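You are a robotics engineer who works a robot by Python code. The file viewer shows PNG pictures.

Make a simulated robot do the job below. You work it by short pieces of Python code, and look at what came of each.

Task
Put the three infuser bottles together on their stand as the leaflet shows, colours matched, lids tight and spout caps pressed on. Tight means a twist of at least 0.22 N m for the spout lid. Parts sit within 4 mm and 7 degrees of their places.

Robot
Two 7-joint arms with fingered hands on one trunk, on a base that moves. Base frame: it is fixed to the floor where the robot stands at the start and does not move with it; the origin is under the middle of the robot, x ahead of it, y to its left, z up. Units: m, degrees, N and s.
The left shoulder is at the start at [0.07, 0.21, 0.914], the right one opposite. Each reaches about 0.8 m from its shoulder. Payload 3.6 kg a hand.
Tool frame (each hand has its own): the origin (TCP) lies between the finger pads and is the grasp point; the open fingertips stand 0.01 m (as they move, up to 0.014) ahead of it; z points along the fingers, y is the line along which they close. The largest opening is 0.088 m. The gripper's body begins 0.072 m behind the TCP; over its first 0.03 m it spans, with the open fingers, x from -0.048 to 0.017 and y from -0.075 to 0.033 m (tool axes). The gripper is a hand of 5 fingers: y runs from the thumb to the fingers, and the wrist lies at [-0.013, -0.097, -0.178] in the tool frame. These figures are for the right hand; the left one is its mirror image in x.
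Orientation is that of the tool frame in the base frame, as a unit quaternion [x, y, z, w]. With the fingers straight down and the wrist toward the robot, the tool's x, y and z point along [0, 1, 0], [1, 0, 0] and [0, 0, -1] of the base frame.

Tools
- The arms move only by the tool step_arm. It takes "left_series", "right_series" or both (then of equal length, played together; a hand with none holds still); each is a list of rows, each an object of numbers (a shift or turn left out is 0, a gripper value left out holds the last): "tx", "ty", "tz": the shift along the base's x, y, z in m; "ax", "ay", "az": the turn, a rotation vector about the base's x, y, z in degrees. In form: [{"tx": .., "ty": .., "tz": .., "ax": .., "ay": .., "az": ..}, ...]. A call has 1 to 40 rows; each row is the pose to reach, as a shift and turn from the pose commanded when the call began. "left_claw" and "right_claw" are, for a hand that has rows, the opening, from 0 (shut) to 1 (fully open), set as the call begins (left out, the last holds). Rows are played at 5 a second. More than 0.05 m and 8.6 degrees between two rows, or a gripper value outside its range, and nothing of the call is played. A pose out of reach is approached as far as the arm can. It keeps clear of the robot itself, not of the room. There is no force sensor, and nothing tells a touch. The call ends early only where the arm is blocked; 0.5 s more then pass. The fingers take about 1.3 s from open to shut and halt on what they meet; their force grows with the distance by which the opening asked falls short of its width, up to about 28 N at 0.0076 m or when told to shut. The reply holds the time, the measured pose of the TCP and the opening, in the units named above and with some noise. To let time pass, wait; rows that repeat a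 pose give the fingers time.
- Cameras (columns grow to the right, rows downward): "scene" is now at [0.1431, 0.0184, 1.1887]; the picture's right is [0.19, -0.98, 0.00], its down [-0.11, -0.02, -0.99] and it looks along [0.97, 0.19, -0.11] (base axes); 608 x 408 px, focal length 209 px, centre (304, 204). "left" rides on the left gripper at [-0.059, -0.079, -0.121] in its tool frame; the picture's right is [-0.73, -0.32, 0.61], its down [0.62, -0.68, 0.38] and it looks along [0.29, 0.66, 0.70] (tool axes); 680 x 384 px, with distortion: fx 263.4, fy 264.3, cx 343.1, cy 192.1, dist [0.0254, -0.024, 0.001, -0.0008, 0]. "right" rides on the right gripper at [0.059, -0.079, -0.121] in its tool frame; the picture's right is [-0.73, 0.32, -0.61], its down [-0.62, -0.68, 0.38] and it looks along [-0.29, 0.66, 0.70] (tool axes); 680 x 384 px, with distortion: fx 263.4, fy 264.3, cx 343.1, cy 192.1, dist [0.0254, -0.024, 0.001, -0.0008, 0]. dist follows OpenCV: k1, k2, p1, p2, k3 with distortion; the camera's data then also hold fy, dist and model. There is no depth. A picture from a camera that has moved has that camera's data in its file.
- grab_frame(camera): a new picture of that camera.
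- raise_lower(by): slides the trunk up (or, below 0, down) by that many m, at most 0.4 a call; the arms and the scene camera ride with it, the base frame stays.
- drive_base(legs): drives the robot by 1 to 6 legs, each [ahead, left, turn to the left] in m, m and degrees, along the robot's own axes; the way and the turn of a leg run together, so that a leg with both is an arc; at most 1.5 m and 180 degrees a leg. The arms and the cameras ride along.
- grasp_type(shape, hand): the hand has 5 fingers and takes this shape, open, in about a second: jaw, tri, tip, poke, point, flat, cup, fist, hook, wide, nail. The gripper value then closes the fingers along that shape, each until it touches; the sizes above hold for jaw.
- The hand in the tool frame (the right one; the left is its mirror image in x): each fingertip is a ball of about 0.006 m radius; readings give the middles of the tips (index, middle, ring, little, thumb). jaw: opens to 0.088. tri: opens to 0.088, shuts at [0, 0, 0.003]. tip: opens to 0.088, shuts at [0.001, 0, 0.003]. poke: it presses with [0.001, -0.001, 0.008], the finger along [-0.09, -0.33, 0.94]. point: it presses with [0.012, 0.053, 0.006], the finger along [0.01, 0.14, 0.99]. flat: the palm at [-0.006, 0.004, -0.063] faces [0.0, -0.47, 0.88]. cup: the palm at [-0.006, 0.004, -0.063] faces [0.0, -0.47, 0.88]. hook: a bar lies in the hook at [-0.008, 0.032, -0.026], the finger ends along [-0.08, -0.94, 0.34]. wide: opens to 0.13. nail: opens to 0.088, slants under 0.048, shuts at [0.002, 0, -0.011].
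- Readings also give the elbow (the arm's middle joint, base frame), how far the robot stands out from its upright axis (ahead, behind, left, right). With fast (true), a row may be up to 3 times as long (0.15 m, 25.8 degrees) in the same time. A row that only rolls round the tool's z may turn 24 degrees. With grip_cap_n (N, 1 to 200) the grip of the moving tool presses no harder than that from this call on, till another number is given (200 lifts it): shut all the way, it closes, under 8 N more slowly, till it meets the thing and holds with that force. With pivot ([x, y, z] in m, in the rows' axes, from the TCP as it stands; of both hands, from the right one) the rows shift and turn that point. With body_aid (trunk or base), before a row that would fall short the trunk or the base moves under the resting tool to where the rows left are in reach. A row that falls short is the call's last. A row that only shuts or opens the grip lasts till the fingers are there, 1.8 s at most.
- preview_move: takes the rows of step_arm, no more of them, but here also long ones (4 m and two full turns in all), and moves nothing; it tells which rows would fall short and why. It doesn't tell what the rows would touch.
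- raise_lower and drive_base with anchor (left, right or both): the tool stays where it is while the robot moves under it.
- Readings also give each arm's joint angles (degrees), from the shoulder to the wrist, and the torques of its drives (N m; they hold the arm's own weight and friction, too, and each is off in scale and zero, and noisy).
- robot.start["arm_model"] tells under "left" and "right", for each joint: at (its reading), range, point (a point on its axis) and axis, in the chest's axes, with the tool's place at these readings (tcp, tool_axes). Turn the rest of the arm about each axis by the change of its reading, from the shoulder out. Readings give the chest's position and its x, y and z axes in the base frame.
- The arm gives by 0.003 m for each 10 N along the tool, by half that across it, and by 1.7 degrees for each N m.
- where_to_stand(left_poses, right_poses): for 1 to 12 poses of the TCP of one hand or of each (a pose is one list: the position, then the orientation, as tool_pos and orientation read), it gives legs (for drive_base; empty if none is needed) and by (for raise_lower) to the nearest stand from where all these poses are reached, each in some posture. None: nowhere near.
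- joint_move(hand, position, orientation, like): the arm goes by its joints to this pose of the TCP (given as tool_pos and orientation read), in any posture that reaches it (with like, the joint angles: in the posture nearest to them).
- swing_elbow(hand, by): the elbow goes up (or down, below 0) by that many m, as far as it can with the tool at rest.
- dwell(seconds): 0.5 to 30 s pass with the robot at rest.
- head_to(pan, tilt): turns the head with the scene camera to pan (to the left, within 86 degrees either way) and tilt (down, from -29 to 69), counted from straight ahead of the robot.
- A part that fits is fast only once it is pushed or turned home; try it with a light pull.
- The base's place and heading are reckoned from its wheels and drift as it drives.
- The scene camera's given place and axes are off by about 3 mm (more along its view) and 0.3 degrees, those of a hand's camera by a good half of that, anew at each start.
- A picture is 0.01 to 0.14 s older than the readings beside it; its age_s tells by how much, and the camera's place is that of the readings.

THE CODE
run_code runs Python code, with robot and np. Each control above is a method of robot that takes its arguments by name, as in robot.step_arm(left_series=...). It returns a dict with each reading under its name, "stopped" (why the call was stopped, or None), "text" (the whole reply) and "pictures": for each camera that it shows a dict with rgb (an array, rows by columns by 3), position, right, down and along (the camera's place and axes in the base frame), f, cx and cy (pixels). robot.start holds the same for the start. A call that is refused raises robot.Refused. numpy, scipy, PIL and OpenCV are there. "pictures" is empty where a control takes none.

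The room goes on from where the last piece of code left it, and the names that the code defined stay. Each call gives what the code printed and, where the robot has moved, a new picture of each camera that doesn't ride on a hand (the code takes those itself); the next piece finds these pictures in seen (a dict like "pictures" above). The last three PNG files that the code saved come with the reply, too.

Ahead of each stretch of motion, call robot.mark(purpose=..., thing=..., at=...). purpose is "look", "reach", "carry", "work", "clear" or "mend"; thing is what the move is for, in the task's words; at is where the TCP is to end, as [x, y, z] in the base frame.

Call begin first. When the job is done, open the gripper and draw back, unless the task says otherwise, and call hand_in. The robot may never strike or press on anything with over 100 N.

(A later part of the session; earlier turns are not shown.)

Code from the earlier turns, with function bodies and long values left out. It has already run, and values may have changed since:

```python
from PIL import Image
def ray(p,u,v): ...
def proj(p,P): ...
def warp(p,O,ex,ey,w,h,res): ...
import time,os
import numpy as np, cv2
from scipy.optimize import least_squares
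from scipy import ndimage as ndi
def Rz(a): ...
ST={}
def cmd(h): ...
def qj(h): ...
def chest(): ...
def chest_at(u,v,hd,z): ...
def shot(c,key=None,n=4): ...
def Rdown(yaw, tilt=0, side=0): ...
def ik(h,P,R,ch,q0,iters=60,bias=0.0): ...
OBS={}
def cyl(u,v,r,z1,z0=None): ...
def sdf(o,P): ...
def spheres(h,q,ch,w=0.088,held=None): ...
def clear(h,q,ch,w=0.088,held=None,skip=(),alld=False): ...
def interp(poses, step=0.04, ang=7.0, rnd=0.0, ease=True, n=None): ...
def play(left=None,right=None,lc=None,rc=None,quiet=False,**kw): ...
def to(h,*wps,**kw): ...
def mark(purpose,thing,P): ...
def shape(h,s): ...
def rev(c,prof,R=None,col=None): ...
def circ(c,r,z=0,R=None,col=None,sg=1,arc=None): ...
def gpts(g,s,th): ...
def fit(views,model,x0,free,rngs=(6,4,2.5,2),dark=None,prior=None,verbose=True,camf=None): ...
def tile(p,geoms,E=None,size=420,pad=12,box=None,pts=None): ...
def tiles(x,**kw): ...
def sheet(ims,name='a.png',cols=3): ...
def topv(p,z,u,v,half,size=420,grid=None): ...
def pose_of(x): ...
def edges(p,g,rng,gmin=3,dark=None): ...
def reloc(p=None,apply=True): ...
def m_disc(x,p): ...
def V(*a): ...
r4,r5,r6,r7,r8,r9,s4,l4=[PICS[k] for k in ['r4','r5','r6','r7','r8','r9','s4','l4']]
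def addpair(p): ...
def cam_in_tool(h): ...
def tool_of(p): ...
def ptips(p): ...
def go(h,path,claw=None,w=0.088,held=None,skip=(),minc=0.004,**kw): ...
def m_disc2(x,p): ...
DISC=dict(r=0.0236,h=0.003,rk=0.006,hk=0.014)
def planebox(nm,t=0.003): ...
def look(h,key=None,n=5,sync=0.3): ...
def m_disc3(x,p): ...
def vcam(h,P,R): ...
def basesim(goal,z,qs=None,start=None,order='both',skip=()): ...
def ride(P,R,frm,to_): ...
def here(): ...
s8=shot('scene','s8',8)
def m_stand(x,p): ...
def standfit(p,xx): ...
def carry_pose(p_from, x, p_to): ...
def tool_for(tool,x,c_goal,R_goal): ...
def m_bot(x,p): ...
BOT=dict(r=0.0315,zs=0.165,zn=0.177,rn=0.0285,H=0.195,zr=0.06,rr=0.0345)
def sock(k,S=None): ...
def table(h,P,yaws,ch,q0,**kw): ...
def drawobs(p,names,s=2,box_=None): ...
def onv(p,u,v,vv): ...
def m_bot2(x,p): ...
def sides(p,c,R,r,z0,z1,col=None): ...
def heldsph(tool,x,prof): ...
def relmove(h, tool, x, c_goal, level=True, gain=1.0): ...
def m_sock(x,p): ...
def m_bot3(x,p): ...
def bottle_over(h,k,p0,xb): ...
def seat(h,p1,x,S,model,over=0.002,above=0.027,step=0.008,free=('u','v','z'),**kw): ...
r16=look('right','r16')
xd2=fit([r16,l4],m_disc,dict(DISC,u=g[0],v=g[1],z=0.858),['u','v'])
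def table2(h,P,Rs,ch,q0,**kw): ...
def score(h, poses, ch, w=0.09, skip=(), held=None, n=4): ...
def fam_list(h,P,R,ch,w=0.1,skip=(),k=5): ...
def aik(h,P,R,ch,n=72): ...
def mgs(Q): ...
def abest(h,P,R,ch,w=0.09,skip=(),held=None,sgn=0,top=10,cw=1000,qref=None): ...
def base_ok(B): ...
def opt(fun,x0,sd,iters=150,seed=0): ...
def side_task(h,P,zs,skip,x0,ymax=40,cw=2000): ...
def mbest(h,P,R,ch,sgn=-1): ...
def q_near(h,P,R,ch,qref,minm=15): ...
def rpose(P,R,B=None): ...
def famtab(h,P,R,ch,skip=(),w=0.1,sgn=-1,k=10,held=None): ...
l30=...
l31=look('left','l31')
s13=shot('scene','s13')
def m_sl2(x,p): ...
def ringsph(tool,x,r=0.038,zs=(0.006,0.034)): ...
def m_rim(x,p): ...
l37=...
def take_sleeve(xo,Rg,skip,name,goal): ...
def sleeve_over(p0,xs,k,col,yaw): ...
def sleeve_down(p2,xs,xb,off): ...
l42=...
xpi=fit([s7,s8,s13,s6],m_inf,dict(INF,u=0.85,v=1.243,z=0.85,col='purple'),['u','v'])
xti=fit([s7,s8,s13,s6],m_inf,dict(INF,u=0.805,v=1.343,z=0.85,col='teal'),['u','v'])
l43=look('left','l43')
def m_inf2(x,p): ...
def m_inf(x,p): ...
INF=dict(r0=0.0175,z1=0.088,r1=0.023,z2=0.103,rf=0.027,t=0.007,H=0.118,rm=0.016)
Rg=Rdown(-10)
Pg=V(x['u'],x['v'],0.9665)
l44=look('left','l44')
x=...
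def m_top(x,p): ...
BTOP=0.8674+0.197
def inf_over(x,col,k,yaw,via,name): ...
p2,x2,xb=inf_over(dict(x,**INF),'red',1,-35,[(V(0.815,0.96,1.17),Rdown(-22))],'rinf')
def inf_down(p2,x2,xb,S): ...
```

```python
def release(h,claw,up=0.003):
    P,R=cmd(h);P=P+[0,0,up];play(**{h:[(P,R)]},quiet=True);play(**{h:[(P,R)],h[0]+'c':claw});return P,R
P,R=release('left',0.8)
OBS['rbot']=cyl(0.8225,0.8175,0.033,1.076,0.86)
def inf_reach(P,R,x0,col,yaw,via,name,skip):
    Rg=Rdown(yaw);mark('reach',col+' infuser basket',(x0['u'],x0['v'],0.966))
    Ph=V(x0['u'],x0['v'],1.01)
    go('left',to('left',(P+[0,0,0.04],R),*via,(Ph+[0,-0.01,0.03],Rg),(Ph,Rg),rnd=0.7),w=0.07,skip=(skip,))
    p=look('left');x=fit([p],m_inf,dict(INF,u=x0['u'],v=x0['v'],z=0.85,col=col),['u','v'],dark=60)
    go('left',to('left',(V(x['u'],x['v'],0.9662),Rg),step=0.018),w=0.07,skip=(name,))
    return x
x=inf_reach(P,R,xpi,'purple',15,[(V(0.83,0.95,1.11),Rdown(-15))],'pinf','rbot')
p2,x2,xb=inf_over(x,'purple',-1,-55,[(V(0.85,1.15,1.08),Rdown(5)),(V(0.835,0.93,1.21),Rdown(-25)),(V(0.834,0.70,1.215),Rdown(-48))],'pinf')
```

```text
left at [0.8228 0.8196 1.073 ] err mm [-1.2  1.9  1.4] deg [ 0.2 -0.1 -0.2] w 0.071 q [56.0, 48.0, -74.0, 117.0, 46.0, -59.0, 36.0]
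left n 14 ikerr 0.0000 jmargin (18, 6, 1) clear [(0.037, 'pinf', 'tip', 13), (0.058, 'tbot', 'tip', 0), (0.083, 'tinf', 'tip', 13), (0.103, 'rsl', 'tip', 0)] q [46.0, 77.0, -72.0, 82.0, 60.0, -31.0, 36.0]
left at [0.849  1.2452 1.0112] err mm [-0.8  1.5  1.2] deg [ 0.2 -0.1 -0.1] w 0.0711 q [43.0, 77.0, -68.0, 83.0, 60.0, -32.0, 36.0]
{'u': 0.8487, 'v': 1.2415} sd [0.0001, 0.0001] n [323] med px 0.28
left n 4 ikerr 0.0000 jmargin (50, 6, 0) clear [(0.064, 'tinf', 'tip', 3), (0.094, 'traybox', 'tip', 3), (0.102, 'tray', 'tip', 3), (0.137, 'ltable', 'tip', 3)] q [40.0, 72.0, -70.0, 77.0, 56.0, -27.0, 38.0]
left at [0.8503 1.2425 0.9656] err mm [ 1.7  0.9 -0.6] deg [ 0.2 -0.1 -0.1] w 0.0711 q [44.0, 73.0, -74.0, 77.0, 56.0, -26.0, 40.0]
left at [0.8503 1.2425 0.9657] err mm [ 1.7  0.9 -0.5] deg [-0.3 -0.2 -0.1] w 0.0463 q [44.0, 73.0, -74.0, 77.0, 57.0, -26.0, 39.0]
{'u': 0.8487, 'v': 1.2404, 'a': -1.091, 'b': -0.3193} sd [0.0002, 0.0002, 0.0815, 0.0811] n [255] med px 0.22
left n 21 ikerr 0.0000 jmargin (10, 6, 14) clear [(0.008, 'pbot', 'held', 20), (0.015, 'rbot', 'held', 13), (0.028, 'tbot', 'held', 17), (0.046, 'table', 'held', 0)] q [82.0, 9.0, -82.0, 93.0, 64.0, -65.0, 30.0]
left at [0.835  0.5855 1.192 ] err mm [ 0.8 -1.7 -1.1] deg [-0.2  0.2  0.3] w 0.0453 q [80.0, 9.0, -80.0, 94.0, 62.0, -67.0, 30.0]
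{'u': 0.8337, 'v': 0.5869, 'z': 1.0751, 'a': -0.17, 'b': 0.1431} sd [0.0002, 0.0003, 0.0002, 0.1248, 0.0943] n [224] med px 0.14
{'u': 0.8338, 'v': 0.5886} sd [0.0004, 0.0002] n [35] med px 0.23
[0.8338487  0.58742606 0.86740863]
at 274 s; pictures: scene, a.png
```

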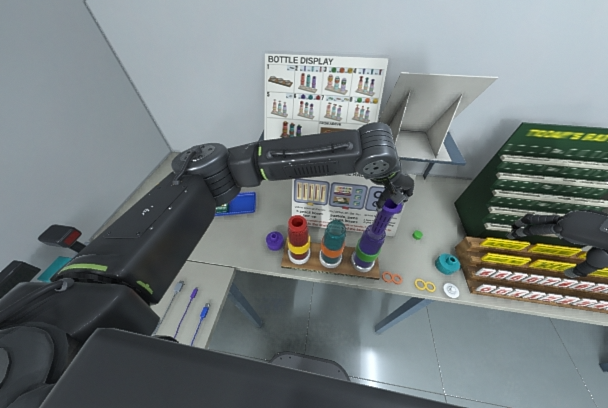

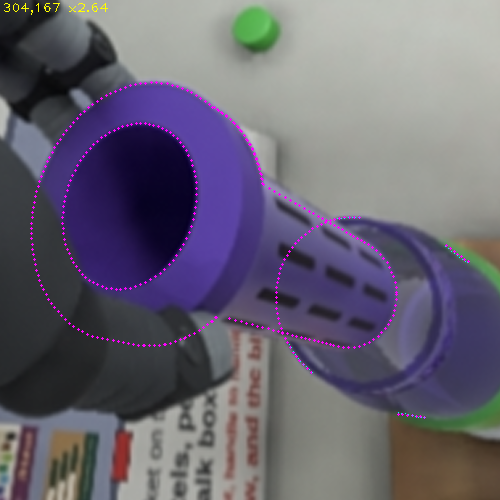

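```python
p3,x3=inf_down(p2,x2,xb,sock(-1))
if abs(x3['z']-0.956)<0.003:
    P,R=release('left',0.8);OBS['pbot']=cyl(0.834,0.5878,0.033,1.076,0.86)
    x=inf_reach(P,R,xti,'teal',28,[(V(0.83,0.68,1.125),Rdown(-45)),(V(0.83,0.95,1.12),Rdown(-15)),(V(0.82,1.2,1.07),Rdown(15))],'tinf','pbot')
    p2,x2,xb=inf_over(x,'teal',0,-45,[(V(0.825,1.2,1.09),Rdown(12)),(V(0.83,0.96,1.21),Rdown(-20)),(V(0.828,0.8,1.22),Rdown(-38))],'tinf')
```

```text
left n 9 ikerr 0.0000 jmargin (16, 6, 0) clear [(0.074, 'CHEST', 'upper', 7), (0.088, 'psl', 'tip', 8), (0.103, 'tsl', 'tip', 8), (0.138, 'HEAD', 'upper', 0)] q [69.0, 9.0, -88.0, 89.0, 52.0, -56.0, 30.0]
left at [0.8348 0.588  1.0785] err mm [0.8 0.  0.8] deg [-0.1 -0.1  0.2] w 0.045 q [69.0, 9.0, -87.0, 89.0, 51.0, -56.0, 30.0]
[9.83, -1.26, 5.77, 1.81, -0.12, 0.59, -0.04]
left at [0.8352 0.5881 1.0725] err mm [1.2 0.2 2.8] deg [-0.1 -0.3  0.2] w 0.0451 q [68.0, 9.0, -88.0, 88.0, 50.0, -56.0, 30.0]
[8.57, -1.14, 4.21, 1.14, 0.06, 0.17, -0.07]
{'u': 0.8346, 'v': 0.5884, 'z': 0.9552} sd [0.0002, 0.0001, 0.0003] n [158] med px 0.22
goal [0.8338 0.588  0.9551]
left at [0.8334 0.5886 1.0727] err mm [-0.6  0.6  0. ] deg [-0.2 -0.   0.2] w 0.0713 q [69.0, 10.0, -87.0, 89.0, 50.0, -56.0, 30.0]
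left n 22 ikerr 0.0000 jmargin (17, 6, 5) clear [(0.037, 'tinf', 'tip', 21), (0.038, 'rbot', 'tip', 7), (0.049, 'tbot', 'tip', 2), (0.074, 'till', 'palm', 21)] q [54.0, 82.0, -86.0, 71.0, 72.0, -24.0, 35.0]
left at [0.8054 1.3456 1.0102] err mm [1.5 0.1 0.2] deg [ 0.2  0.1 -0.2] w 0.0714 q [53.0, 82.0, -85.0, 72.0, 71.0, -25.0, 35.0]
{'u': 0.8026, 'v': 1.343} sd [0.0, 0.0001] n [333] med px 0.27
left n 4 ikerr 0.0000 jmargin (57, 6, 0) clear [(0.074, 'till', 'palm', 0), (0.077, 'chalk', 'tip', 3), (0.085, 'box2', 'tip', 3), (0.118, 'ltable', 'tip', 3)] q [50.0, 77.0, -87.0, 66.0, 70.0, -19.0, 38.0]
left at [0.8034 1.3437 0.9678] err mm [0.8 0.7 1.6] deg [ 0.1 -0.  -0.2] w 0.0714 q [49.0, 77.0, -86.0, 67.0, 70.0, -19.0, 38.0]
left at [0.8034 1.3437 0.9678] err mm [0.8 0.7 1.6] deg [ 0.2  0.1 -0.2] w 0.0465 q [49.0, 77.0, -86.0, 67.0, 70.0, -19.0, 38.0]
{'u': 0.801, 'v': 1.3451, 'a': 0.7727, 'b': 0.3918} sd [0.0001, 0.0002, 0.09, 0.078] n [280] med px 0.18
left n 20 ikerr 0.0000 jmargin (11, 6, 15) clear [(0.008, 'tbot', 'held', 19), (0.02, 'rbot', 'held', 16), (0.033, 'box2', 'held', 0), (0.046, 'table', 'held', 0)] q [81.0, 30.0, -81.0, 111.0, 63.0, -67.0, 39.0]
left at [0.8282 0.7002 1.195 ] err mm [-0.8 -1.8  1.3] deg [-0.1  0.2  0.1] w 0.0447 q [81.0, 30.0, -80.0, 111.0, 63.0, -68.0, 39.0]
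{'u': 0.8268, 'v': 0.702, 'z': 1.0772, 'a': 0.2674, 'b': 0.0563} sd [0.0002, 0.0003, 0.0002, 0.1595, 0.0822] n [244] med px 0.17
{'u': 0.8286, 'v': 0.7036} sd [0.0004, 0.0001] n [35] med px 0.23
[0.8281008  0.70246392 0.86740863]
at 292 s; pictures: scene, a.png
```

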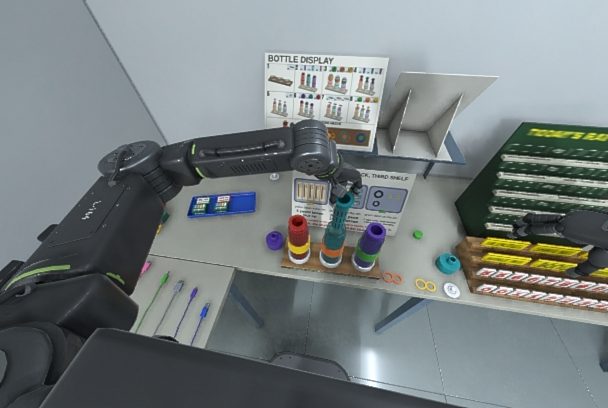

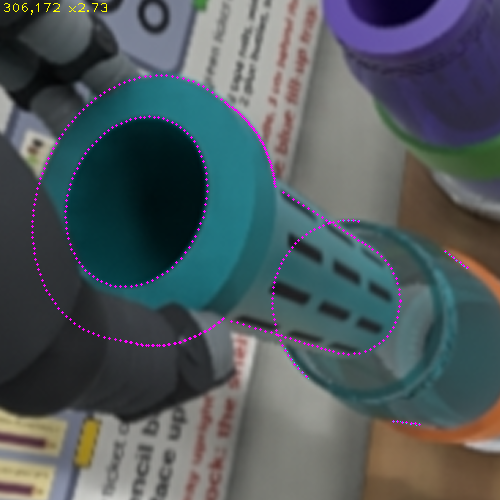

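```python
p3,x3=inf_down(p2,x2,xb,sock(0))
if abs(x3['z']-0.956)<0.003:
    P,R=release('left',0.8);OBS['tbot']=cyl(0.828,0.703,0.033,1.076,0.86)
    mark('clear','teal infuser basket',(0.83,0.92,1.16))
    go('left',to('left',(P+[0,0,0.045],R),(V(0.83,0.80,1.14),Rdown(-38)),(V(0.85,0.95,1.16),Rdown(-25)),rnd=0.6),w=0.07,skip=('tbot',))
    l45=look('left','l45');s19=shot('scene','s19')
xd3=fit([s13,l30,l31,l42],m_disc,dict(DISC,u=1.228,v=1.027,z=0.858),['u','v'])
xd2=fit([r16,l4,l37],m_disc,xd2,['u','v'])
def handsph(h,w=0.088):
    a=w/2+0.006;S=[];N=[];sh=ST.get(h+'_shape','jaw') if SHP.get(h) is None else SHP[h]
    def add(n,p,r):S.append(list(p)+[r]);N.append(n)
    add('flange',(-0.013,-0.064,-0.134),0.044);add('flange',(-0.013,-0.05,-0.115),0.036)
    for x in(-0.03,0.0):
        add('palm',(x,-0.025,-0.09),0.022);add('palm',(x,0.003,-0.08),0.02);add('palm',(x,0.022,-0.066),0.016)
    nf={'tri':2,'tip':1,'nail':1}.get(sh,4);dz=-0.013 if sh=='nail' and w<0.05 else 0
    for i,(x,zt) in enumerate(((0.005,0.002),(-0.009,0.003),(-0.023,0),(-0.036,-0.016))):
        if i<nf: add('tip',(x*(nf>1),a,zt+dz),0.0065);add('fing',(x*1.1,a*0.7+0.016,zt-0.02),0.009);add('fing',(x*1.15,0.03+a*0.25,-0.044),0.011)
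        else: add('curl',(x*0.9,-0.005,-0.046),0.008);add('curl',(x,0.015,-0.032),0.009);add('curl',(x*1.1,0.03,-0.046),0.011)
    add('tip',(0,-a,0.001+dz),0.0065);add('thumb',(0,-a*0.8-0.008,-0.02),0.01);add('thumb',(0,-0.025-a*0.35,-0.045),0.014);add('thumb',(0,-0.035,-0.068),0.019)
    add('cam',(0.063,-0.089,-0.132),0.028);add('cam',(0.035,-0.08,-0.135),0.014)
    S=np.array(S)
    if h=='left':S[:,0]*=-1
    return S,N
SHP={}
def far_task(h,P,x0,skip=(),tmax=10,w=0.03,iters=350,seed=0,up=0.025,zmin=1.05):
    def f(x):
        if not base_ok(x[:4]) or abs(x[5])>tmax or abs(x[6])>45 or x[3]<zmin:return (-200,)
        ch=chest_at(*x[:4])
        c=np.array([[0.14,y,zz] for y in np.linspace(-.15,.15,7) for zz in(-0.3,-0.15,0)])@ch[1].T+ch[0]
        if min(sdf(OBS[k],c).min() for k in('rbot','tbot','pbot','stand'))<0.025:return (-200,)
        rs=[abest(h,V(*P)+[0,0,dz],Rdown(*x[4:7]),ch,skip=skip,cw=800,w=w) for dz in (0,up)]
        return (min(r[0] for r in rs),rs)
    x,r=opt(f,x0,[0.015,0.02,8,0.04,10,4,8],iters,seed);print(h,x.round(3).tolist(),r);return x
SHP['left']='tip';t=time.time()
for x0 in ((0.53,0.78,-20,1.12,-70,8,20),(0.53,0.78,-35,1.2,-70,8,-20),(0.53,0.8,-20,1.1,-100,8,30)):
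    far_task('left',(1.2645,0.689,0.871),x0,iters=250)
print(time.time()-t)
```

```text
left n 9 ikerr 0.0000 jmargin (15, 6, 0) clear [(0.087, 'tsl', 'tip', 8), (0.102, 'psl', 'tip', 8), (0.104, 'rsl', 'tip', 8), (0.111, 'CHEST', 'upper', 7)] q [69.0, 30.0, -88.0, 106.0, 49.0, -56.0, 39.0]
left at [0.8298 0.7027 1.0782] err mm [-0.3 -0.7  1.1] deg [-0.1 -0.1  0. ] w 0.0447 q [68.0, 30.0, -87.0, 107.0, 48.0, -57.0, 39.0]
[9.19, 0.45, 5.64, 2.12, -0.11, 0.6, 0.0]
left at [0.8315 0.7037 1.0722] err mm [1.4 0.2 3.1] deg [-0.1 -0.4  0.1] w 0.0448 q [69.0, 30.0, -88.0, 107.0, 48.0, -56.0, 40.0]
[8.25, 0.74, 3.53, 1.17, 0.02, 0.1, -0.01]
{'u': 0.8292, 'v': 0.7038, 'z': 0.9548} sd [0.0002, 0.0001, 0.0002] n [200] med px 0.22
goal [0.8284 0.703  0.9551]
left at [0.8289 0.7033 1.0735] err mm [-1.2 -0.2  1.4] deg [-0.1 -0.1  0. ] w 0.0702 q [69.0, 30.0, -88.0, 107.0, 48.0, -56.0, 40.0]
left n 9 ikerr 0.0000 jmargin (21, 6, 3) clear [(0.046, 'rbot', 'tip', 2), (0.048, 'pbot', 'tip', 0), (0.103, 'tsl', 'tip', 0), (0.112, 'CHEST', 'upper', 0)] q [76.0, 68.0, -81.0, 118.0, 66.0, -56.0, 30.0]
left at [0.8504 0.9521 1.1632] err mm [0.4 2.1 3.2] deg [-0.2 -0.3  0.1] w 0.0703 q [74.0, 67.0, -78.0, 118.0, 65.0, -56.0, 30.0]
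{'u': 1.2228, 'v': 1.0284} sd [0.0001, 0.0001] n [21, 43, 98, 35] med px 0.27
{'u': 1.2636, 'v': 0.6883} sd [0.0004, 0.0005] n [44, 32, 49] med px 0.56
left [0.536, 0.805, -16.605, 1.05, -99.362, 9.844, 44.512] (np.float64(16.8), [(np.float64(25.6), 44, (0.032, 'table', 'cam'), [76, 28, -73, 61, 103, -37, -87]), (np.float64(16.8), 32, (0.021, 'shelf', 'wrist'), [68, 24, -51, 61, -96, 49, 96])])
left [0.564, 0.718, -28.964, 1.192, -27.342, -0.131, -40.397] (np.float64(11.2), [(np.float64(11.2), 31, (0.014, 'table', 'curl'), [40, 44, -32, 61, 94, -50, -1]), (np.float64(12.0), 29, (0.015, 'shelf', 'wrist'), [40, 46, -31, 65, 92, -52, 3])])
left [0.517, 0.786, -22.733, 1.052, -118.569, 9.914, 44.985] (np.float64(16.8), [(np.float64(24.4), 24, (0.031, 'board', 'elbow'), [83, 32, -88, 39, -34, 57, 50]), (np.float64(16.8), 21, (0.021, 'shelf', 'wrist'), [82, 32, -76, 41, 134, -60, -124])])
22.49482226371765
at 301 s; pictures: scene, a.png
```

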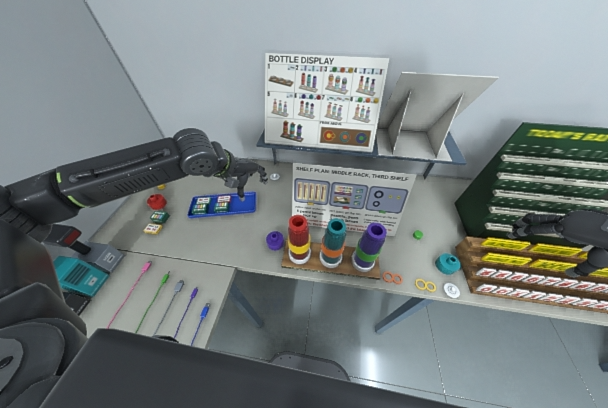

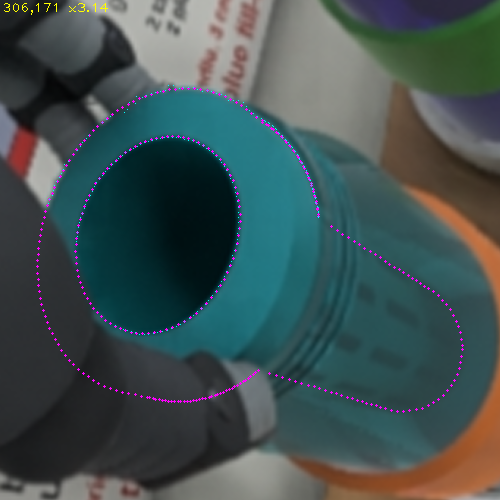

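```python
def drawarm(p,h,s=3,box_=None,im=None):
    im=cv2.resize(p['rgb'],None,fx=s,fy=s,interpolation=cv2.INTER_CUBIC) if im is None else im
    S,N=spheres(h,qj(h),chest(),ST[h+'_width'])
    for c in S:
        d=c[:3]-p['position'];D=np.linalg.norm(d)
        if d@p['along']<0.08:continue
        d/=D;a=np.cross(d,[0,0,1]);a/=np.linalg.norm(a);b=np.cross(d,a);t=np.linspace(0,6.283,30)[:,None];r=c[3]/np.sqrt(1-min(0.9,(c[3]/D)**2))
        cv2.polylines(im,[(proj(p,c[:3]+r*(np.cos(t)*a+np.sin(t)*b))*s).astype(np.int32)],False,(0,255,0),1)
    return im if box_ is None else im[box_[1]*s:box_[3]*s,box_[0]*s:box_[2]*s]
SHP={}
Image.fromarray(drawarm(s19,'left',5,(0,110,290,290))).save('a.png')
Image.fromarray(drawarm(s19,'right',6,(490,190,608,300))).save('b.png')
```

```text
at 301 s; pictures: a.png, b.png
```

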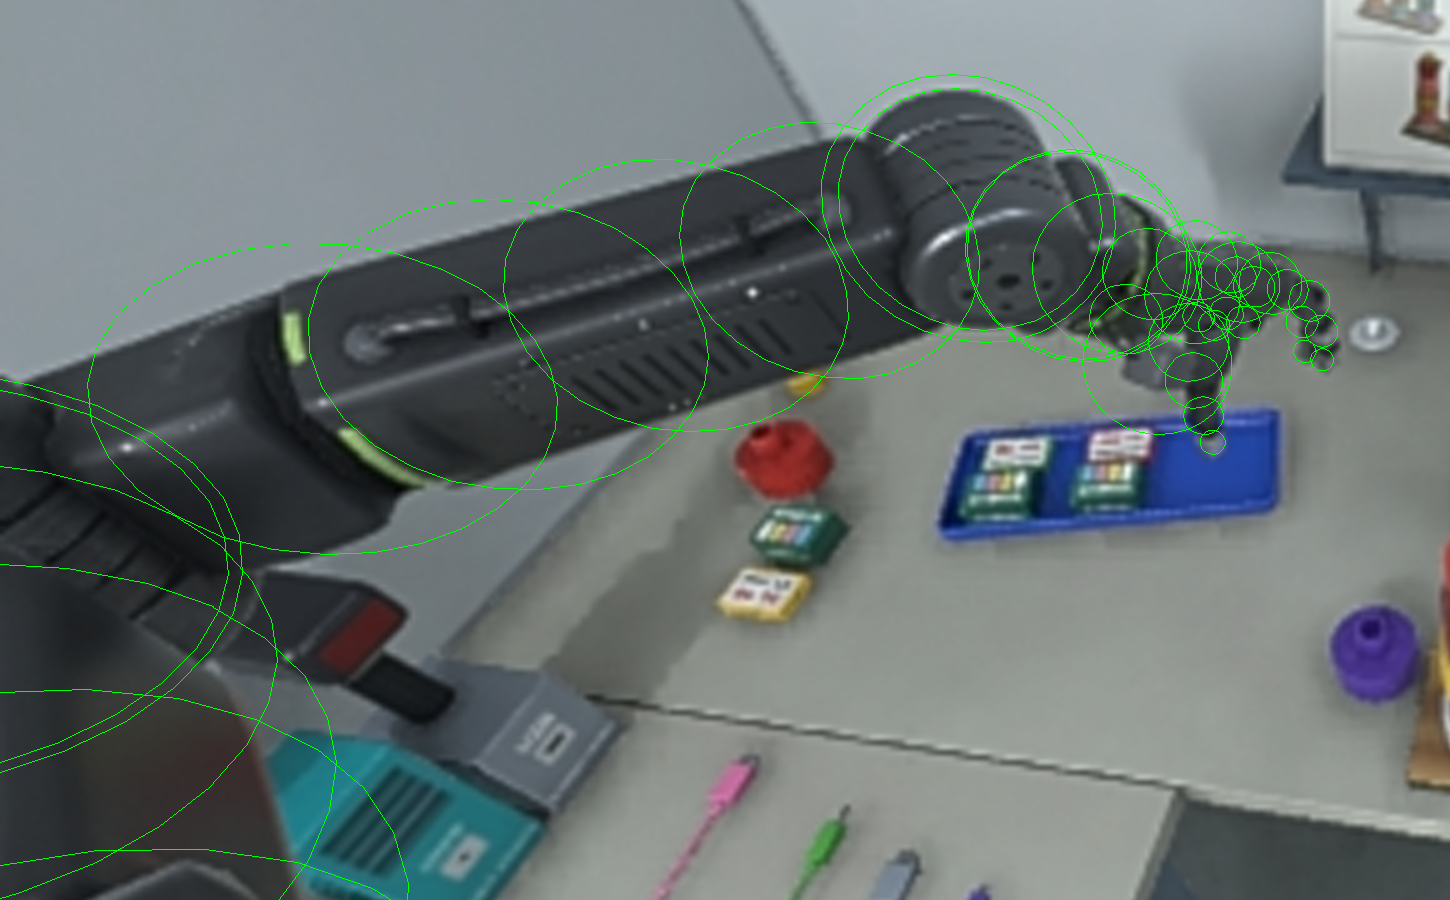

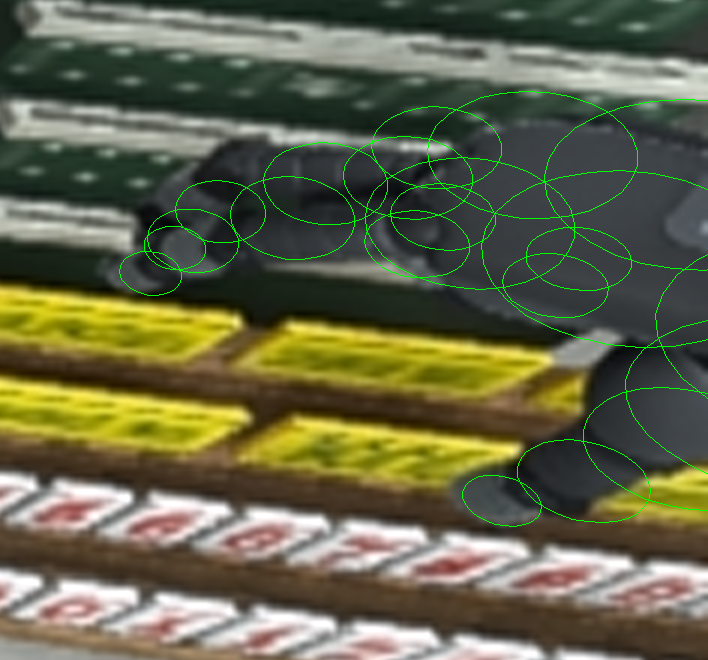

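```python
SHP['left']='tip';t=time.time()
def far_task(h,P,x0,skip=('table',),tmax=10,w=0.03,iters=350,seed=0,up=0.015,zmin=1.05,smax=45,sgn=0):
    def f(x):
        if not base_ok(x[:4]) or abs(x[5])>tmax or abs(x[6])>smax or x[3]<zmin:return (-200,)
        ch=chest_at(*x[:4])
        c=np.array([[0.14,y,zz] for y in np.linspace(-.15,.15,7) for zz in(-0.3,-0.15,0)])@ch[1].T+ch[0]
        if min(sdf(OBS[k],c).min() for k in('rbot','tbot','pbot','stand'))<0.025:return (-200,)
        R=Rdown(*x[4:7]);H,N=handsph(h,w);N=np.array(N);zz=(H[:,:3]@R.T+P)[:,2]-H[:,3]-0.85
        low=zz[(N!='tip')].min()
        rs=[abest(h,V(*P)+[0,0,dz],R,ch,skip=skip,cw=800,w=w,sgn=sgn) for dz in (up,)]
        return (min(min(r[0] for r in rs),low*2500),rs,round(low,3))
    x,r=opt(f,x0,[0.015,0.02,8,0.04,10,4,8],iters,seed);print(h,x.round(3).tolist(),r);return x
for sd,x0 in enumerate(((0.564,0.718,-29,1.15,-27,0,-40),(0.55,0.78,-25,1.1,-20,5,-40),(0.53,0.8,-30,1.1,-50,8,-30),(0.536,0.805,-16,1.05,-99,9,44))):
    far_task('left',(1.264,0.6885,0.869),x0,iters=400,seed=sd,smax=50)
print(time.time()-t)
```

```text
left [0.571, 0.73, -30.366, 1.191, -15.049, 5.543, -40.353] (np.float64(25.6), [(np.float64(25.6), 51, (0.032, 'board', 'fore'), [32, 54, -38, 83, 69, -30, 41])], np.float64(0.012))
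left [0.594, 0.78, -18.941, 1.192, -8.491, 7.448, -41.49] (np.float64(28.0), [(np.float64(28.0), 54, (0.035, 'shelf', 'fore'), [55, 40, -71, 81, 37, -27, 85])], np.float64(0.011))
left [0.525, 0.764, -29.006, 1.053, -14.905, 8.997, -37.753] (np.float64(28.0), [(np.float64(28.0), 41, (0.035, 'shelf', 'wrist'), [81, 58, -86, 81, -104, 30, -120])], np.float64(0.015))
left [0.555, 0.806, -9.939, 1.053, -105.935, 9.449, 49.799] (np.float64(33.6), [(np.float64(33.6), 42, (0.042, 'shelf', 'wrist'), [75, 19, -70, 57, 108, -39, -102])], np.float64(0.017))
27.870787382125854
at 301 s; pictures: none, as the robot has not moved
```

```python
def chest_plan_ok(B,m=0.012):
    ch=chest_at(*B);c=np.array([[0.14,y,0] for y in np.linspace(-.15,.15,7)])@ch[1].T+ch[0];c[:,2]=0.84
    return min(sdf(OBS[k],c).min() for k in('table','ltable'))>m and base_ok(B)
G2=V(1.264,0.6885,0.869)
def d2path(x):
    R=Rdown(*x[4:7]);return [(G2,R),(G2+[0,0,0.016],R),(V(x[7],0.84,0.89),Rdown(x[4]+x[8]*0.5,x[5],x[6])),(V(x[9],1.02,0.895),Rdown(x[4]+x[8],x[5],x[6])),(V(1.10,1.13,0.94),Rdown(x[4]+x[8]*1.2,x[5],x[6]))]
def evalpath(h,path,q,ch,w,skip):
    m=99;c=(1,)
    for P,R in path:
        q,e=ik(h,P,R,ch,q,iters=20)
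        if e>1e-3:return -50,None,None,q
        m=min(m,mgs(q[None])[0]);c=min(c,clear(h,q,ch,w,None,skip))
    return min(m,c[0]*800),round(m),c,q
def f(x):
    if not chest_plan_ok(x[:4]) or abs(x[5])>9 or abs(x[6])>42 or x[3]<1.04:return (-200,)
    ch=chest_at(*x[:4]);wp=d2path(x);Q=aik('left',*wp[0],ch,36);Q=Q[(Q[:,1]>5)&(Q[:,5]<0)&(Q[:,2]<20)]
    if len(Q)==0:return (-100,)
    i=np.abs(Q[:,2]-x[10]).argmin()
    r=evalpath('left',interp(wp,step=0.06,ease=False),Q[i],ch,0.03,('table','disc3'));return (r[0],r[1:3],Q[i].round(),r[3].round())
t=time.time()
for sd,x0 in enumerate(((0.525,0.764,-29,1.10,-15,8,-38,1.25,20,1.22,-50),(0.55,0.79,-15,1.12,-10,8,-40,1.26,15,1.23,-60))):
    x,r=opt(f,x0,[0.012,0.015,6,0.03,8,3,4,0.015,10,0.02,15],300,sd);print(x.round(3).tolist(),r)
print(time.time()-t)
```

```text
[0.518, 0.742, -23.04, 1.098, -21.705, 8.831, -41.168, 1.213, 38.591, 1.219, -66.519] (31.2, (31, (0.039, 'shelf', 'fore')), array([ 68.,  44., -72.,  61., 104., -30.,  17.]), array([ 55., 121., -82., 110.,  75.,  -6.,  77.]))
[0.542, 0.816, -10.163, 1.08, 2.605, 6.516, -40.155, 1.261, -20.201, 1.23, -61.118] (23.200000000000003, (23, (0.029, 'shelf', 'wrist')), array([ 67.,  14., -64.,  61.,  38., -43.,  79.]), array([ 39.,  87., -40.,  88., 135., -54., -12.]))
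30.64209532737732
at 301 s; pictures: none, as the robot has not moved
```

```python
SHP={};D2X=np.array([0.518,0.742,-23.04,1.098,-21.705,8.831,-41.168,1.213,38.591,1.219,-66.519])
mark('reach','strainer',(0.789,0.289,0.871))
shape('right','tip');look('right',sync=1)
Rg=Rdown(12)
go('right',to('right',(V(0.785,0.295,0.97),Rg),(V(0.785,0.29,0.915),Rg),rnd=0.6),claw=0.34,w=0.03)
print(ST['right_fingertips'])
r20=look('right','r20')
def m_disc4(x,p):
    c,R=pose_of(x);G=[rev(c,[(x['r'],0),(x['r'],x['h'])],R,x.get('ecol','white'))]
    return G
x=fit([r20],m_disc4,dict(DISC,u=0.789,v=0.289,z=0.858),['u','v'])
sheet(tiles(x,size=500,pts=ptips(r20)[[0,4]]))
```

```text
right n 11 ikerr 0.0000 jmargin (9, 3, 6) clear [(0.033, 'tlid', 'tip', 10), (0.035, 'disc1', 'tip', 10), (0.045, 'digits2', 'curl', 10), (0.062, 'digits', 'curl', 10)] q [62.0, 74.0, -113.0, 88.0, 28.0, -6.0, 60.0]
right at [0.7846 0.2903 0.9155] err mm [-0.4  0.3  0.5] deg [-0.2 -0.2  0. ] w 0.0311 q [62.0, 76.0, -112.0, 89.0, 32.0, -6.0, 55.0]
[[0.0, 0.0206, 0.0033], [-0.0069, -0.0027, -0.0391], [-0.0218, -0.0069, -0.0458], [-0.0305, -0.0072, -0.0519], [-0.0002, -0.0227, 0.0029]]
{'u': 0.7858, 'v': 0.2898} sd [0.0001, 0.0001] n [136] med px 0.11
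at 305 s; pictures: scene, a.png
```

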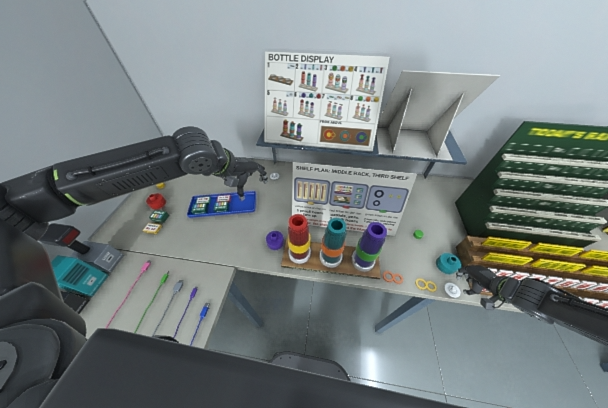

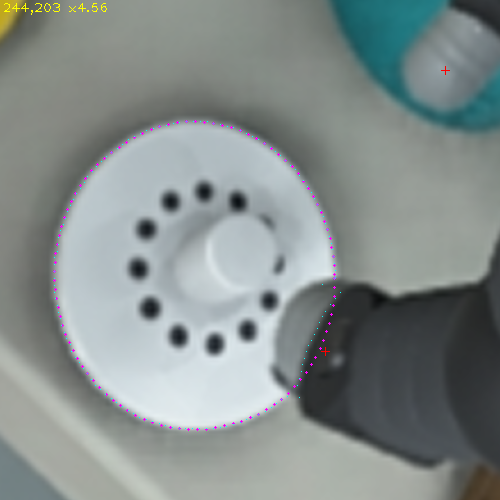

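```python
def holes(p,x,rh,tol=0.003):
    c,R=pose_of(x);res=0.0002;hw=0.018;O=c+R@V(-hw,-hw,x['h']);im=warp(p,O,R[:,0],R[:,1],2*hw,2*hw,res).astype(np.float32).mean(2)
    L=np.log(im+5);D=cv2.GaussianBlur(L,(0,0),4)-cv2.GaussianBlur(L,(0,0),12);mn=(D==ndi.minimum_filter(D,15))&(D<-0.12);out=[]
    for j,i in zip(*np.nonzero(mn)):
        a,b=i*res-hw,j*res-hw;t=np.linspace(0,6.28,12);ring=ndi.map_coordinates(D,[j+11*np.sin(t),i+11*np.cos(t)],order=1)
        if abs(np.hypot(a,b)-rh)<tol and (ring-D[j,i]).min()>0.45*-D[j,i]: out.append(c+R@V(a,b,x['h']))
    return proj(p,np.array(out)) if out else np.zeros((0,2))
def discfit(p,x,free=('u','v','z','a','b'),edge=None,dark=60):
    x={k:v for k,v in x.items() if k[0]!='_'};x.setdefault('a',0);x.setdefault('b',0);x['yaw']=0;x0=dict(x)
    for it,rng in enumerate((5,3,2)):
        H=holes(p,x,x['rh']);c,R=pose_of(x)
        P=[(lambda o,d:o+d*((c+R[:,2]*x['h']-o)@R[:,2])/(d@R[:,2]))(*ray(p,*uv)) for uv in H];an=np.array([np.arctan2(*(R.T@(q-c))[[1,0]]) for q in P])
        ph=np.angle(np.exp(12j*an).sum())/12 if len(an) else 0;k=np.round((an-ph)/(np.pi/6))
        g=rev(c,[(x['r'],0),(x['r'],x['h'])],R,edge);s,th,uv,n=edges(p,g,rng,dark=dark)
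        def res(z):
            y=dict(x);y.update(zip(free,z));c,R=pose_of(y);a=z[-1]+k*np.pi/6
            e1=(proj(p,c+np.c_[y['rh']*np.cos(a),y['rh']*np.sin(a),a*0+y['h']]@R.T)-H).ravel()*3 if len(H) else np.zeros(0)
            e2=((proj(p,gpts(rev(c,[(y['r'],0),(y['r'],y['h'])],R),s,th))-uv)*n).sum(1)
            return np.r_[e1,e2,(y['z']-x0['z'])/0.0004,y['a']/8,y['b']/8]
        r=least_squares(res,[x[f] for f in free]+[ph],loss='cauchy',f_scale=0.7,x_scale='jac');x.update(zip(free,map(float,r.x)))
    print({f:round(x[f],4) for f in free},'holes',len(H),'edges',len(s),'med %.2f'%np.median(np.abs(r.fun)))
    c,R=pose_of(x);im=tile(p,[rev(c,[(x['r'],0),(x['r'],x['h'])],R),circ(c,x['rh'],x['h'],R)],[(0,0,uv),(0,0,H)],size=450);x['_im']=im
    return x
x=discfit(r20,dict(x,rh=0.0105),('u','v','rh'),'white');DISC['rh']=x['rh']
Pg=V(x['u'],x['v'],0.871)+Rg@V(0,0.001,0)
go('right',to('right',(Pg+[0,0,0.012],Rg),step=0.018)+[(Pg+[0,0,0.004],Rg),(Pg,Rg)],w=0.03,skip=('disc1',))
play(right=[cmd('right')],rc=0,grip_cap_n=8);print(ST['right_fingertips'])
p0=look('right',sync=0);x0=discfit(p0,x);del OBS['disc1']
ITOP=1.0752
def disc_over(h,p0,x0,k,col,Rrel,via,dz=0.022):
    S=sock(k);Pe,Re=tool_for(p0['tool'],x0,V(S[0],S[1],ITOP+dz),Rrel);mark('carry','strainer',Pe-[0,0,dz]);hb=heldsph(p0['tool'],x0,[(0.004,0.012)])
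    go(h,to(h,*via,(Pe+[0,0,0.025],Re),(Pe,Re),rnd=0.7),w=0.012,held=hb)
    p2=look(h);x2=discfit(p2,carry_pose(p0['tool'],x0,p2['tool']))
    xi=fit([p2],m_mouth,dict(INF,u=S[0],v=S[1],z=ITOP-0.1193,col=col),['u','v'],rngs=(4,3,2))
    sheet([x2['_im']]+tiles(xi,size=450));print(S);return p2,x2,xi
def m_mouth(x,p):
    c,R=pose_of(x);return [circ(c,x['rf'],x['H'],R,x['col'],1,-75),circ(c,x['rm'],x['H'],R,None,1,80),circ(c,x['rf'],x['H'],R,None,1,60)]
P,R=cmd('right')
p2,x2,xi=disc_over('right',p0,x0,-1,'purple',Rz(25),[(P+[0,0,0.05],R),(V(0.81,0.42,1.11),Rdown(28))])
```

```text
{'u': 0.7859, 'v': 0.2898, 'rh': 0.0118} holes 12 edges 119 med 0.10
right n 4 ikerr 0.0000 jmargin (40, 3, 0) clear [(0.017, 'tlid', 'curl', 3), (0.024, 'digits2', 'curl', 3), (0.043, 'table', 'tip', 3), (0.053, 'digits', 'curl', 1)] q [47.0, 69.0, -100.0, 80.0, 25.0, -3.0, 59.0]
right at [0.7857 0.2926 0.8706] err mm [-1.1  2.6 -0.4] deg [-0.2 -0.2  0. ] w 0.0311 q [46.0, 70.0, -98.0, 80.0, 24.0, -4.0, 59.0]
right at [0.7862 0.2915 0.8693] err mm [-0.7  1.5 -1.7] deg [-0.2 -0.2  0. ] w 0.0101 q [46.0, 70.0, -97.0, 80.0, 24.0, -4.0, 59.0]
[[0.0003, 0.0082, 0.0033], [-0.007, -0.0031, -0.0444], [-0.0213, -0.006, -0.0508], [-0.0299, -0.0071, -0.0554], [0.0001, -0.0116, 0.0015]]
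{'u': 0.7845, 'v': 0.2892, 'z': 0.8582, 'a': 1.5677, 'b': 0.327} holes 5 edges 133 med 0.11
right n 13 ikerr 0.0000 jmargin (13, 3, 3) clear [(0.013, 'pbot', 'held', 12), (0.027, 'tlid', 'fing', 0), (0.03, 'digits2', 'curl', 0), (0.051, 'table', 'held', 0)] q [102.0, 51.0, -121.0, 119.0, 55.0, -39.0, 49.0]
right at [0.8334 0.593  1.1118] err mm [-0.3  2.4  1.2] deg [-0.  -0.2 -0.2] w 0.0 q [92.0, 54.0, -109.0, 120.0, 54.0, -46.0, 45.0]
{'u': 0.8308, 'v': 0.5909, 'z': 1.0986, 'a': 6.4161, 'b': -15.8441} holes 0 edges 88 med 0.86
{'u': 0.8325, 'v': 0.5897} sd [0.0001, 0.0001] n [155] med px 0.24
[0.8338487  0.58742606 0.86740863]
at 313 s; pictures: scene, a.png
```

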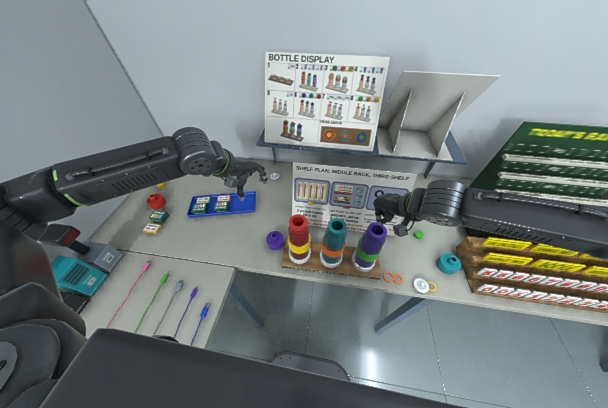

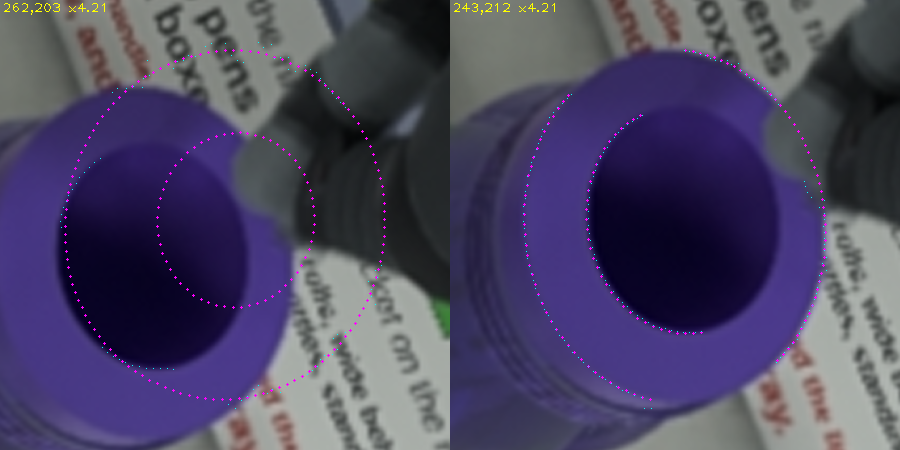

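```python
s20=shot('scene','s20',8)
sheet([topv(s20,0.856,0.80,0.39,0.13,600),tile(p0,[circ(pose_of(x0)[0],0.0236)],size=600,pad=25,pts=None)])
```

```text
at 316 s; pictures: a.png
```

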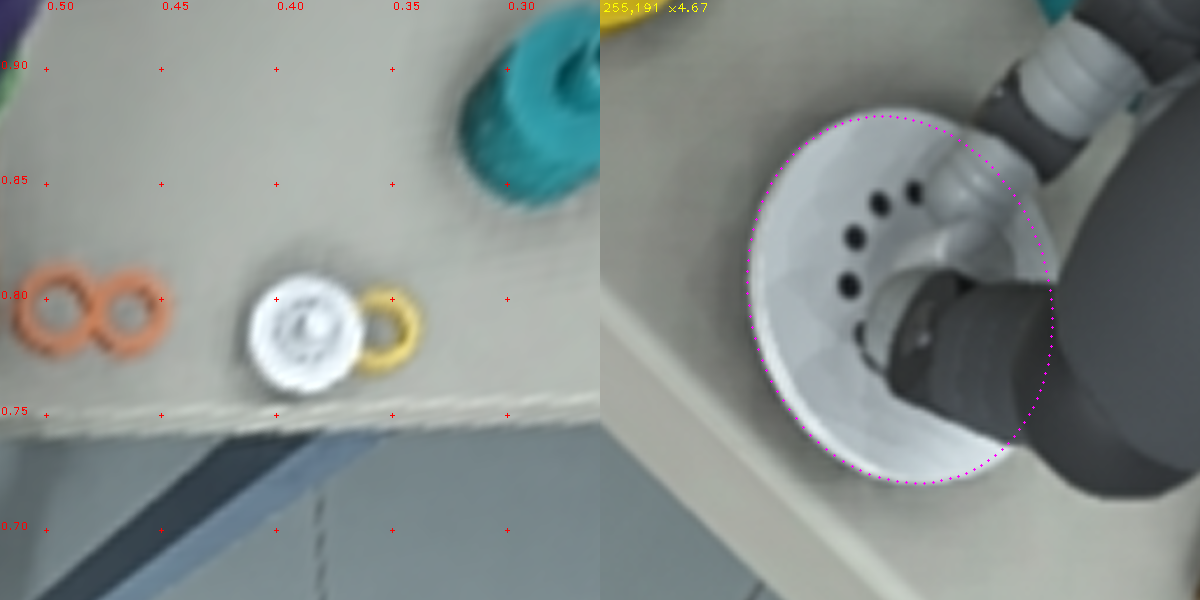

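```python
mark('mend','strainer that slipped out',(0.787,0.388,0.875))
shape('right','tri');Rg=Rdown(20)
go('right',to('right',(V(0.80,0.48,1.10),Rdown(28)),(V(0.787,0.39,0.98),Rg),(V(0.787,0.388,0.915),Rg),rnd=0.6),claw=0.32,w=0.03)
r21=look('right','r21');print(ST['right_fingertips'])
x=fit([r21,s20],m_disc4,dict(DISC,u=0.786,v=0.388,z=0.861),['u','v','z'])
x=discfit(r21,x,('u','v','a','b'),'white')
sheet([x['_im'],tile(r21,[circ(pose_of(x)[0],0.0236)],size=450,pad=45,pts=ptips(r21)[[0,1,4]])])
```

```text
right n 10 ikerr 0.0000 jmargin (30, 3, 6) clear [(0.021, 'pbot', 'tip', 1), (0.07, 'tlid', 'curl', 9), (0.082, 'tbot', 'tip', 0), (0.085, 'table', 'tip', 9)] q [61.0, 70.0, -110.0, 99.0, 18.0, -16.0, 64.0]
right at [0.7845 0.3888 0.914 ] err mm [-2.5  0.8 -1. ] deg [0.3 0.2 0.2] w 0.0282 q [60.0, 70.0, -109.0, 99.0, 20.0, -16.0, 62.0]
[[0.0076, 0.02, 0.0028], [-0.0073, 0.02, 0.0025], [-0.0207, -0.0059, -0.0459], [-0.031, -0.0068, -0.0522], [0.0006, -0.0212, 0.0028]]
{'u': 0.7806, 'v': 0.3924, 'z': 0.8627} sd [0.0002, 0.0001, 0.0003] n [142, 31] med px 0.11
{'u': 0.7807, 'v': 0.3924, 'a': -0.1288, 'b': -0.001} holes 12 edges 124 med 0.10
at 320 s; pictures: scene, a.png
```

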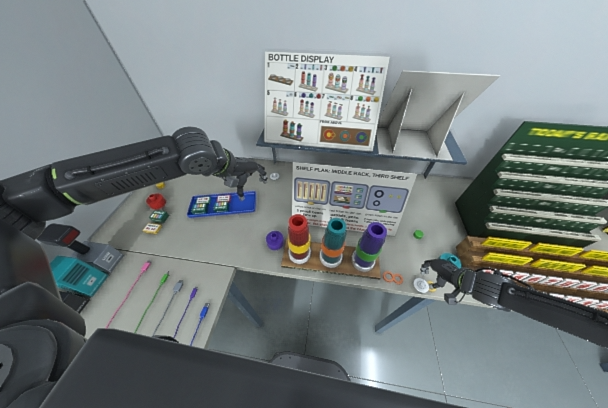

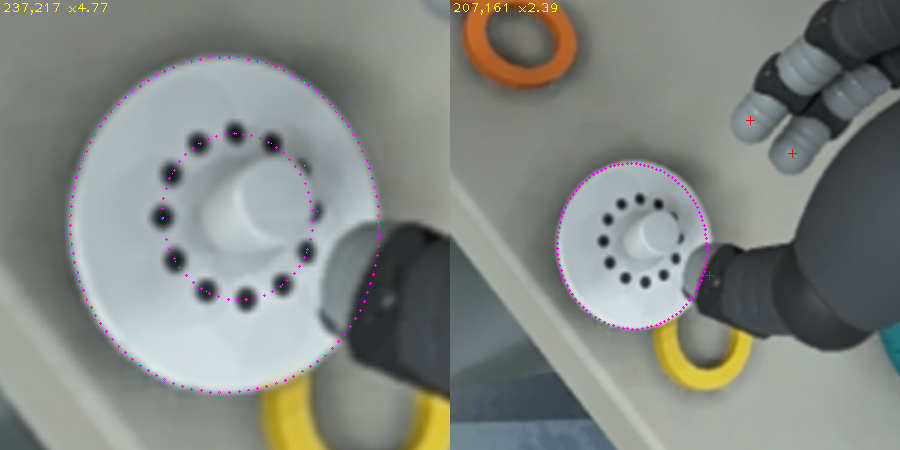

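```python
def settle(h,Pg,Rg,tol=0.0008,n=2,axes=(1,1,1)):
    for i in range(n):
        p=look(h,sync=0);e=(Pg-p['tool'][0])*axes
        if np.linalg.norm(e)<tol:break
        P,R=cmd(h);play(**{h:[(P+e,R)]},quiet=True)
    else: p=look(h,sync=0)
    print('settled err mm',((p['tool'][0]-Pg)*1000).round(1));return p
Pg=V(x['u'],x['v'],0.8757)+Rg@V(0,0.001,0)
go('right',to('right',(Pg+[0,0,0.012],Rg),step=0.018)+[(Pg+[0,0,0.004],Rg),(Pg,Rg)],w=0.03)
p=settle('right',Pg,Rg,0.001,1);x=discfit(p,x,('u','v'));print('knob in tool',(p['tool'][1].T@(pose_of(x)[0]-p['tool'][0])*1000).round(1))
play(right=[cmd('right')],rc=0,grip_cap_n=5);print(ST['right_fingertips'])
p0=look('right',sync=0);x0=discfit(p0,x)
P,R=cmd('right');play(right=[(P+[0,0,0.007*i],R) for i in(1,2,3)])
p1=look('right');x1=discfit(p1,carry_pose(p0['tool'],x0,p1['tool']))
for p_,x_ in((p0,x0),(p1,x1)):print('in tool',(p_['tool'][1].T@(pose_of(x_)[0]-p_['tool'][0])*1000).round(1))
sheet([x0['_im'],x1['_im']])
```

```text
right n 4 ikerr 0.0000 jmargin (41, 3, 0) clear [(0.046, 'table', 'tip', 3), (0.056, 'tlid', 'curl', 3), (0.112, 'stand', 'fing', 3), (0.125, 'digits2', 'palm', 3)] q [49.0, 66.0, -101.0, 93.0, 10.0, -15.0, 70.0]
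right at [0.7813 0.3932 0.875 ] err mm [-0.3  0.5 -0.7] deg [0.3 0.2 0.3] w 0.0282 q [50.0, 66.0, -102.0, 93.0, 10.0, -14.0, 70.0]
settled err mm [-0.4 -0.3 -0.1]
{'u': 0.7813, 'v': 0.3917} holes 9 edges 131 med 0.23
knob in tool [-0.8 -0.2 12.9]
right at [0.7814 0.393  0.8752] err mm [-0.2  0.3 -0.5] deg [0.3 0.2 0.2] w 0.0034 q [50.0, 66.0, -102.0, 93.0, 10.0, -14.0, 70.0]
[[0.0082, 0.007, 0.0037], [-0.0073, 0.0089, 0.0043], [-0.0211, -0.0061, -0.049], [-0.03, -0.0067, -0.0541], [0.0006, -0.0105, 0.0029]]
{'u': 0.7816, 'v': 0.3921, 'z': 0.8627, 'a': 0.1556, 'b': 1.5394} holes 5 edges 128 med 0.15
right at [0.7816 0.3938 0.895 ] err mm [ 0.   1.1 -1.7] deg [0.1 0.1 0.2] w 0.0039 q [54.0, 69.0, -105.0, 97.0, 14.0, -16.0, 67.0]
{'u': 0.782, 'v': 0.394, 'z': 0.8824, 'a': 0.3155, 'b': 2.0935} holes 4 edges 128 med 0.13
in tool [-0.4  0.1 13.1]
in tool [-0.6 -0.2 13.2]
at 324 s; pictures: scene, a.png
```

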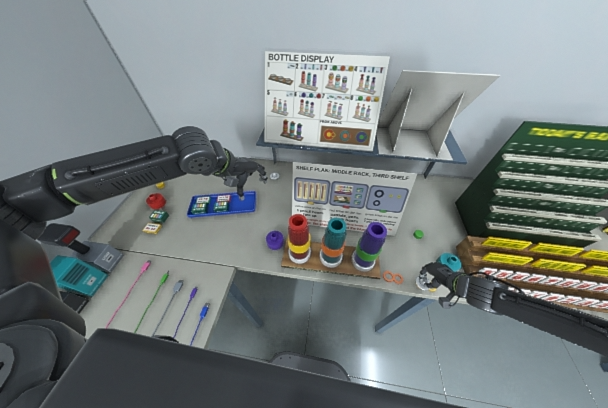

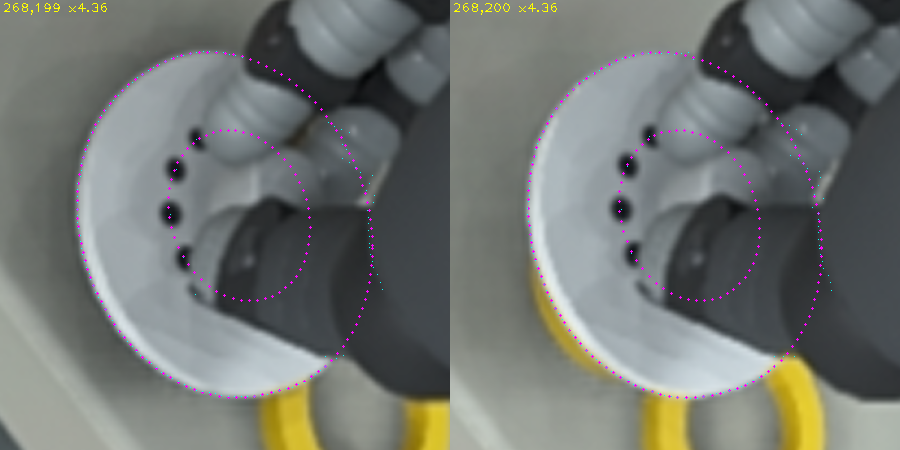

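```python
P,R=cmd('right')
p2,x2,xi=disc_over('right',p1,x1,-1,'purple',Rz(18),[(V(0.83,0.40,0.93),R),(V(0.86,0.46,1.11),Rdown(30))],dz=0.016)
print('in tool',(p2['tool'][1].T@(pose_of(x2)[0]-p2['tool'][0])*1000).round(1))
```

```text
right n 12 ikerr 0.0000 jmargin (15, 3, 5) clear [(0.007, 'pbot', 'held', 11), (0.066, 'tlid', 'curl', 0), (0.067, 'table', 'held', 0), (0.07, 'tbot', 'tip', 11)] q [102.0, 52.0, -124.0, 119.0, 53.0, -35.0, 50.0]
right at [0.832  0.59   1.1029] err mm [-1.2  2.1 -1.5] deg [-0.  -0.1 -0.3] w 0.0057 q [94.0, 55.0, -114.0, 120.0, 52.0, -40.0, 46.0]
{'u': 0.8337, 'v': 0.5911, 'z': 1.0912, 'a': 0.6883, 'b': -0.0757} holes 4 edges 101 med 0.15
{'u': 0.8344, 'v': 0.5884} sd [0.0001, 0.0002] n [92] med px 1.11
[0.8338487  0.58742606 0.86740863]
in tool [-0.3 -0.1 11.9]
at 327 s; pictures: scene, a.png
```

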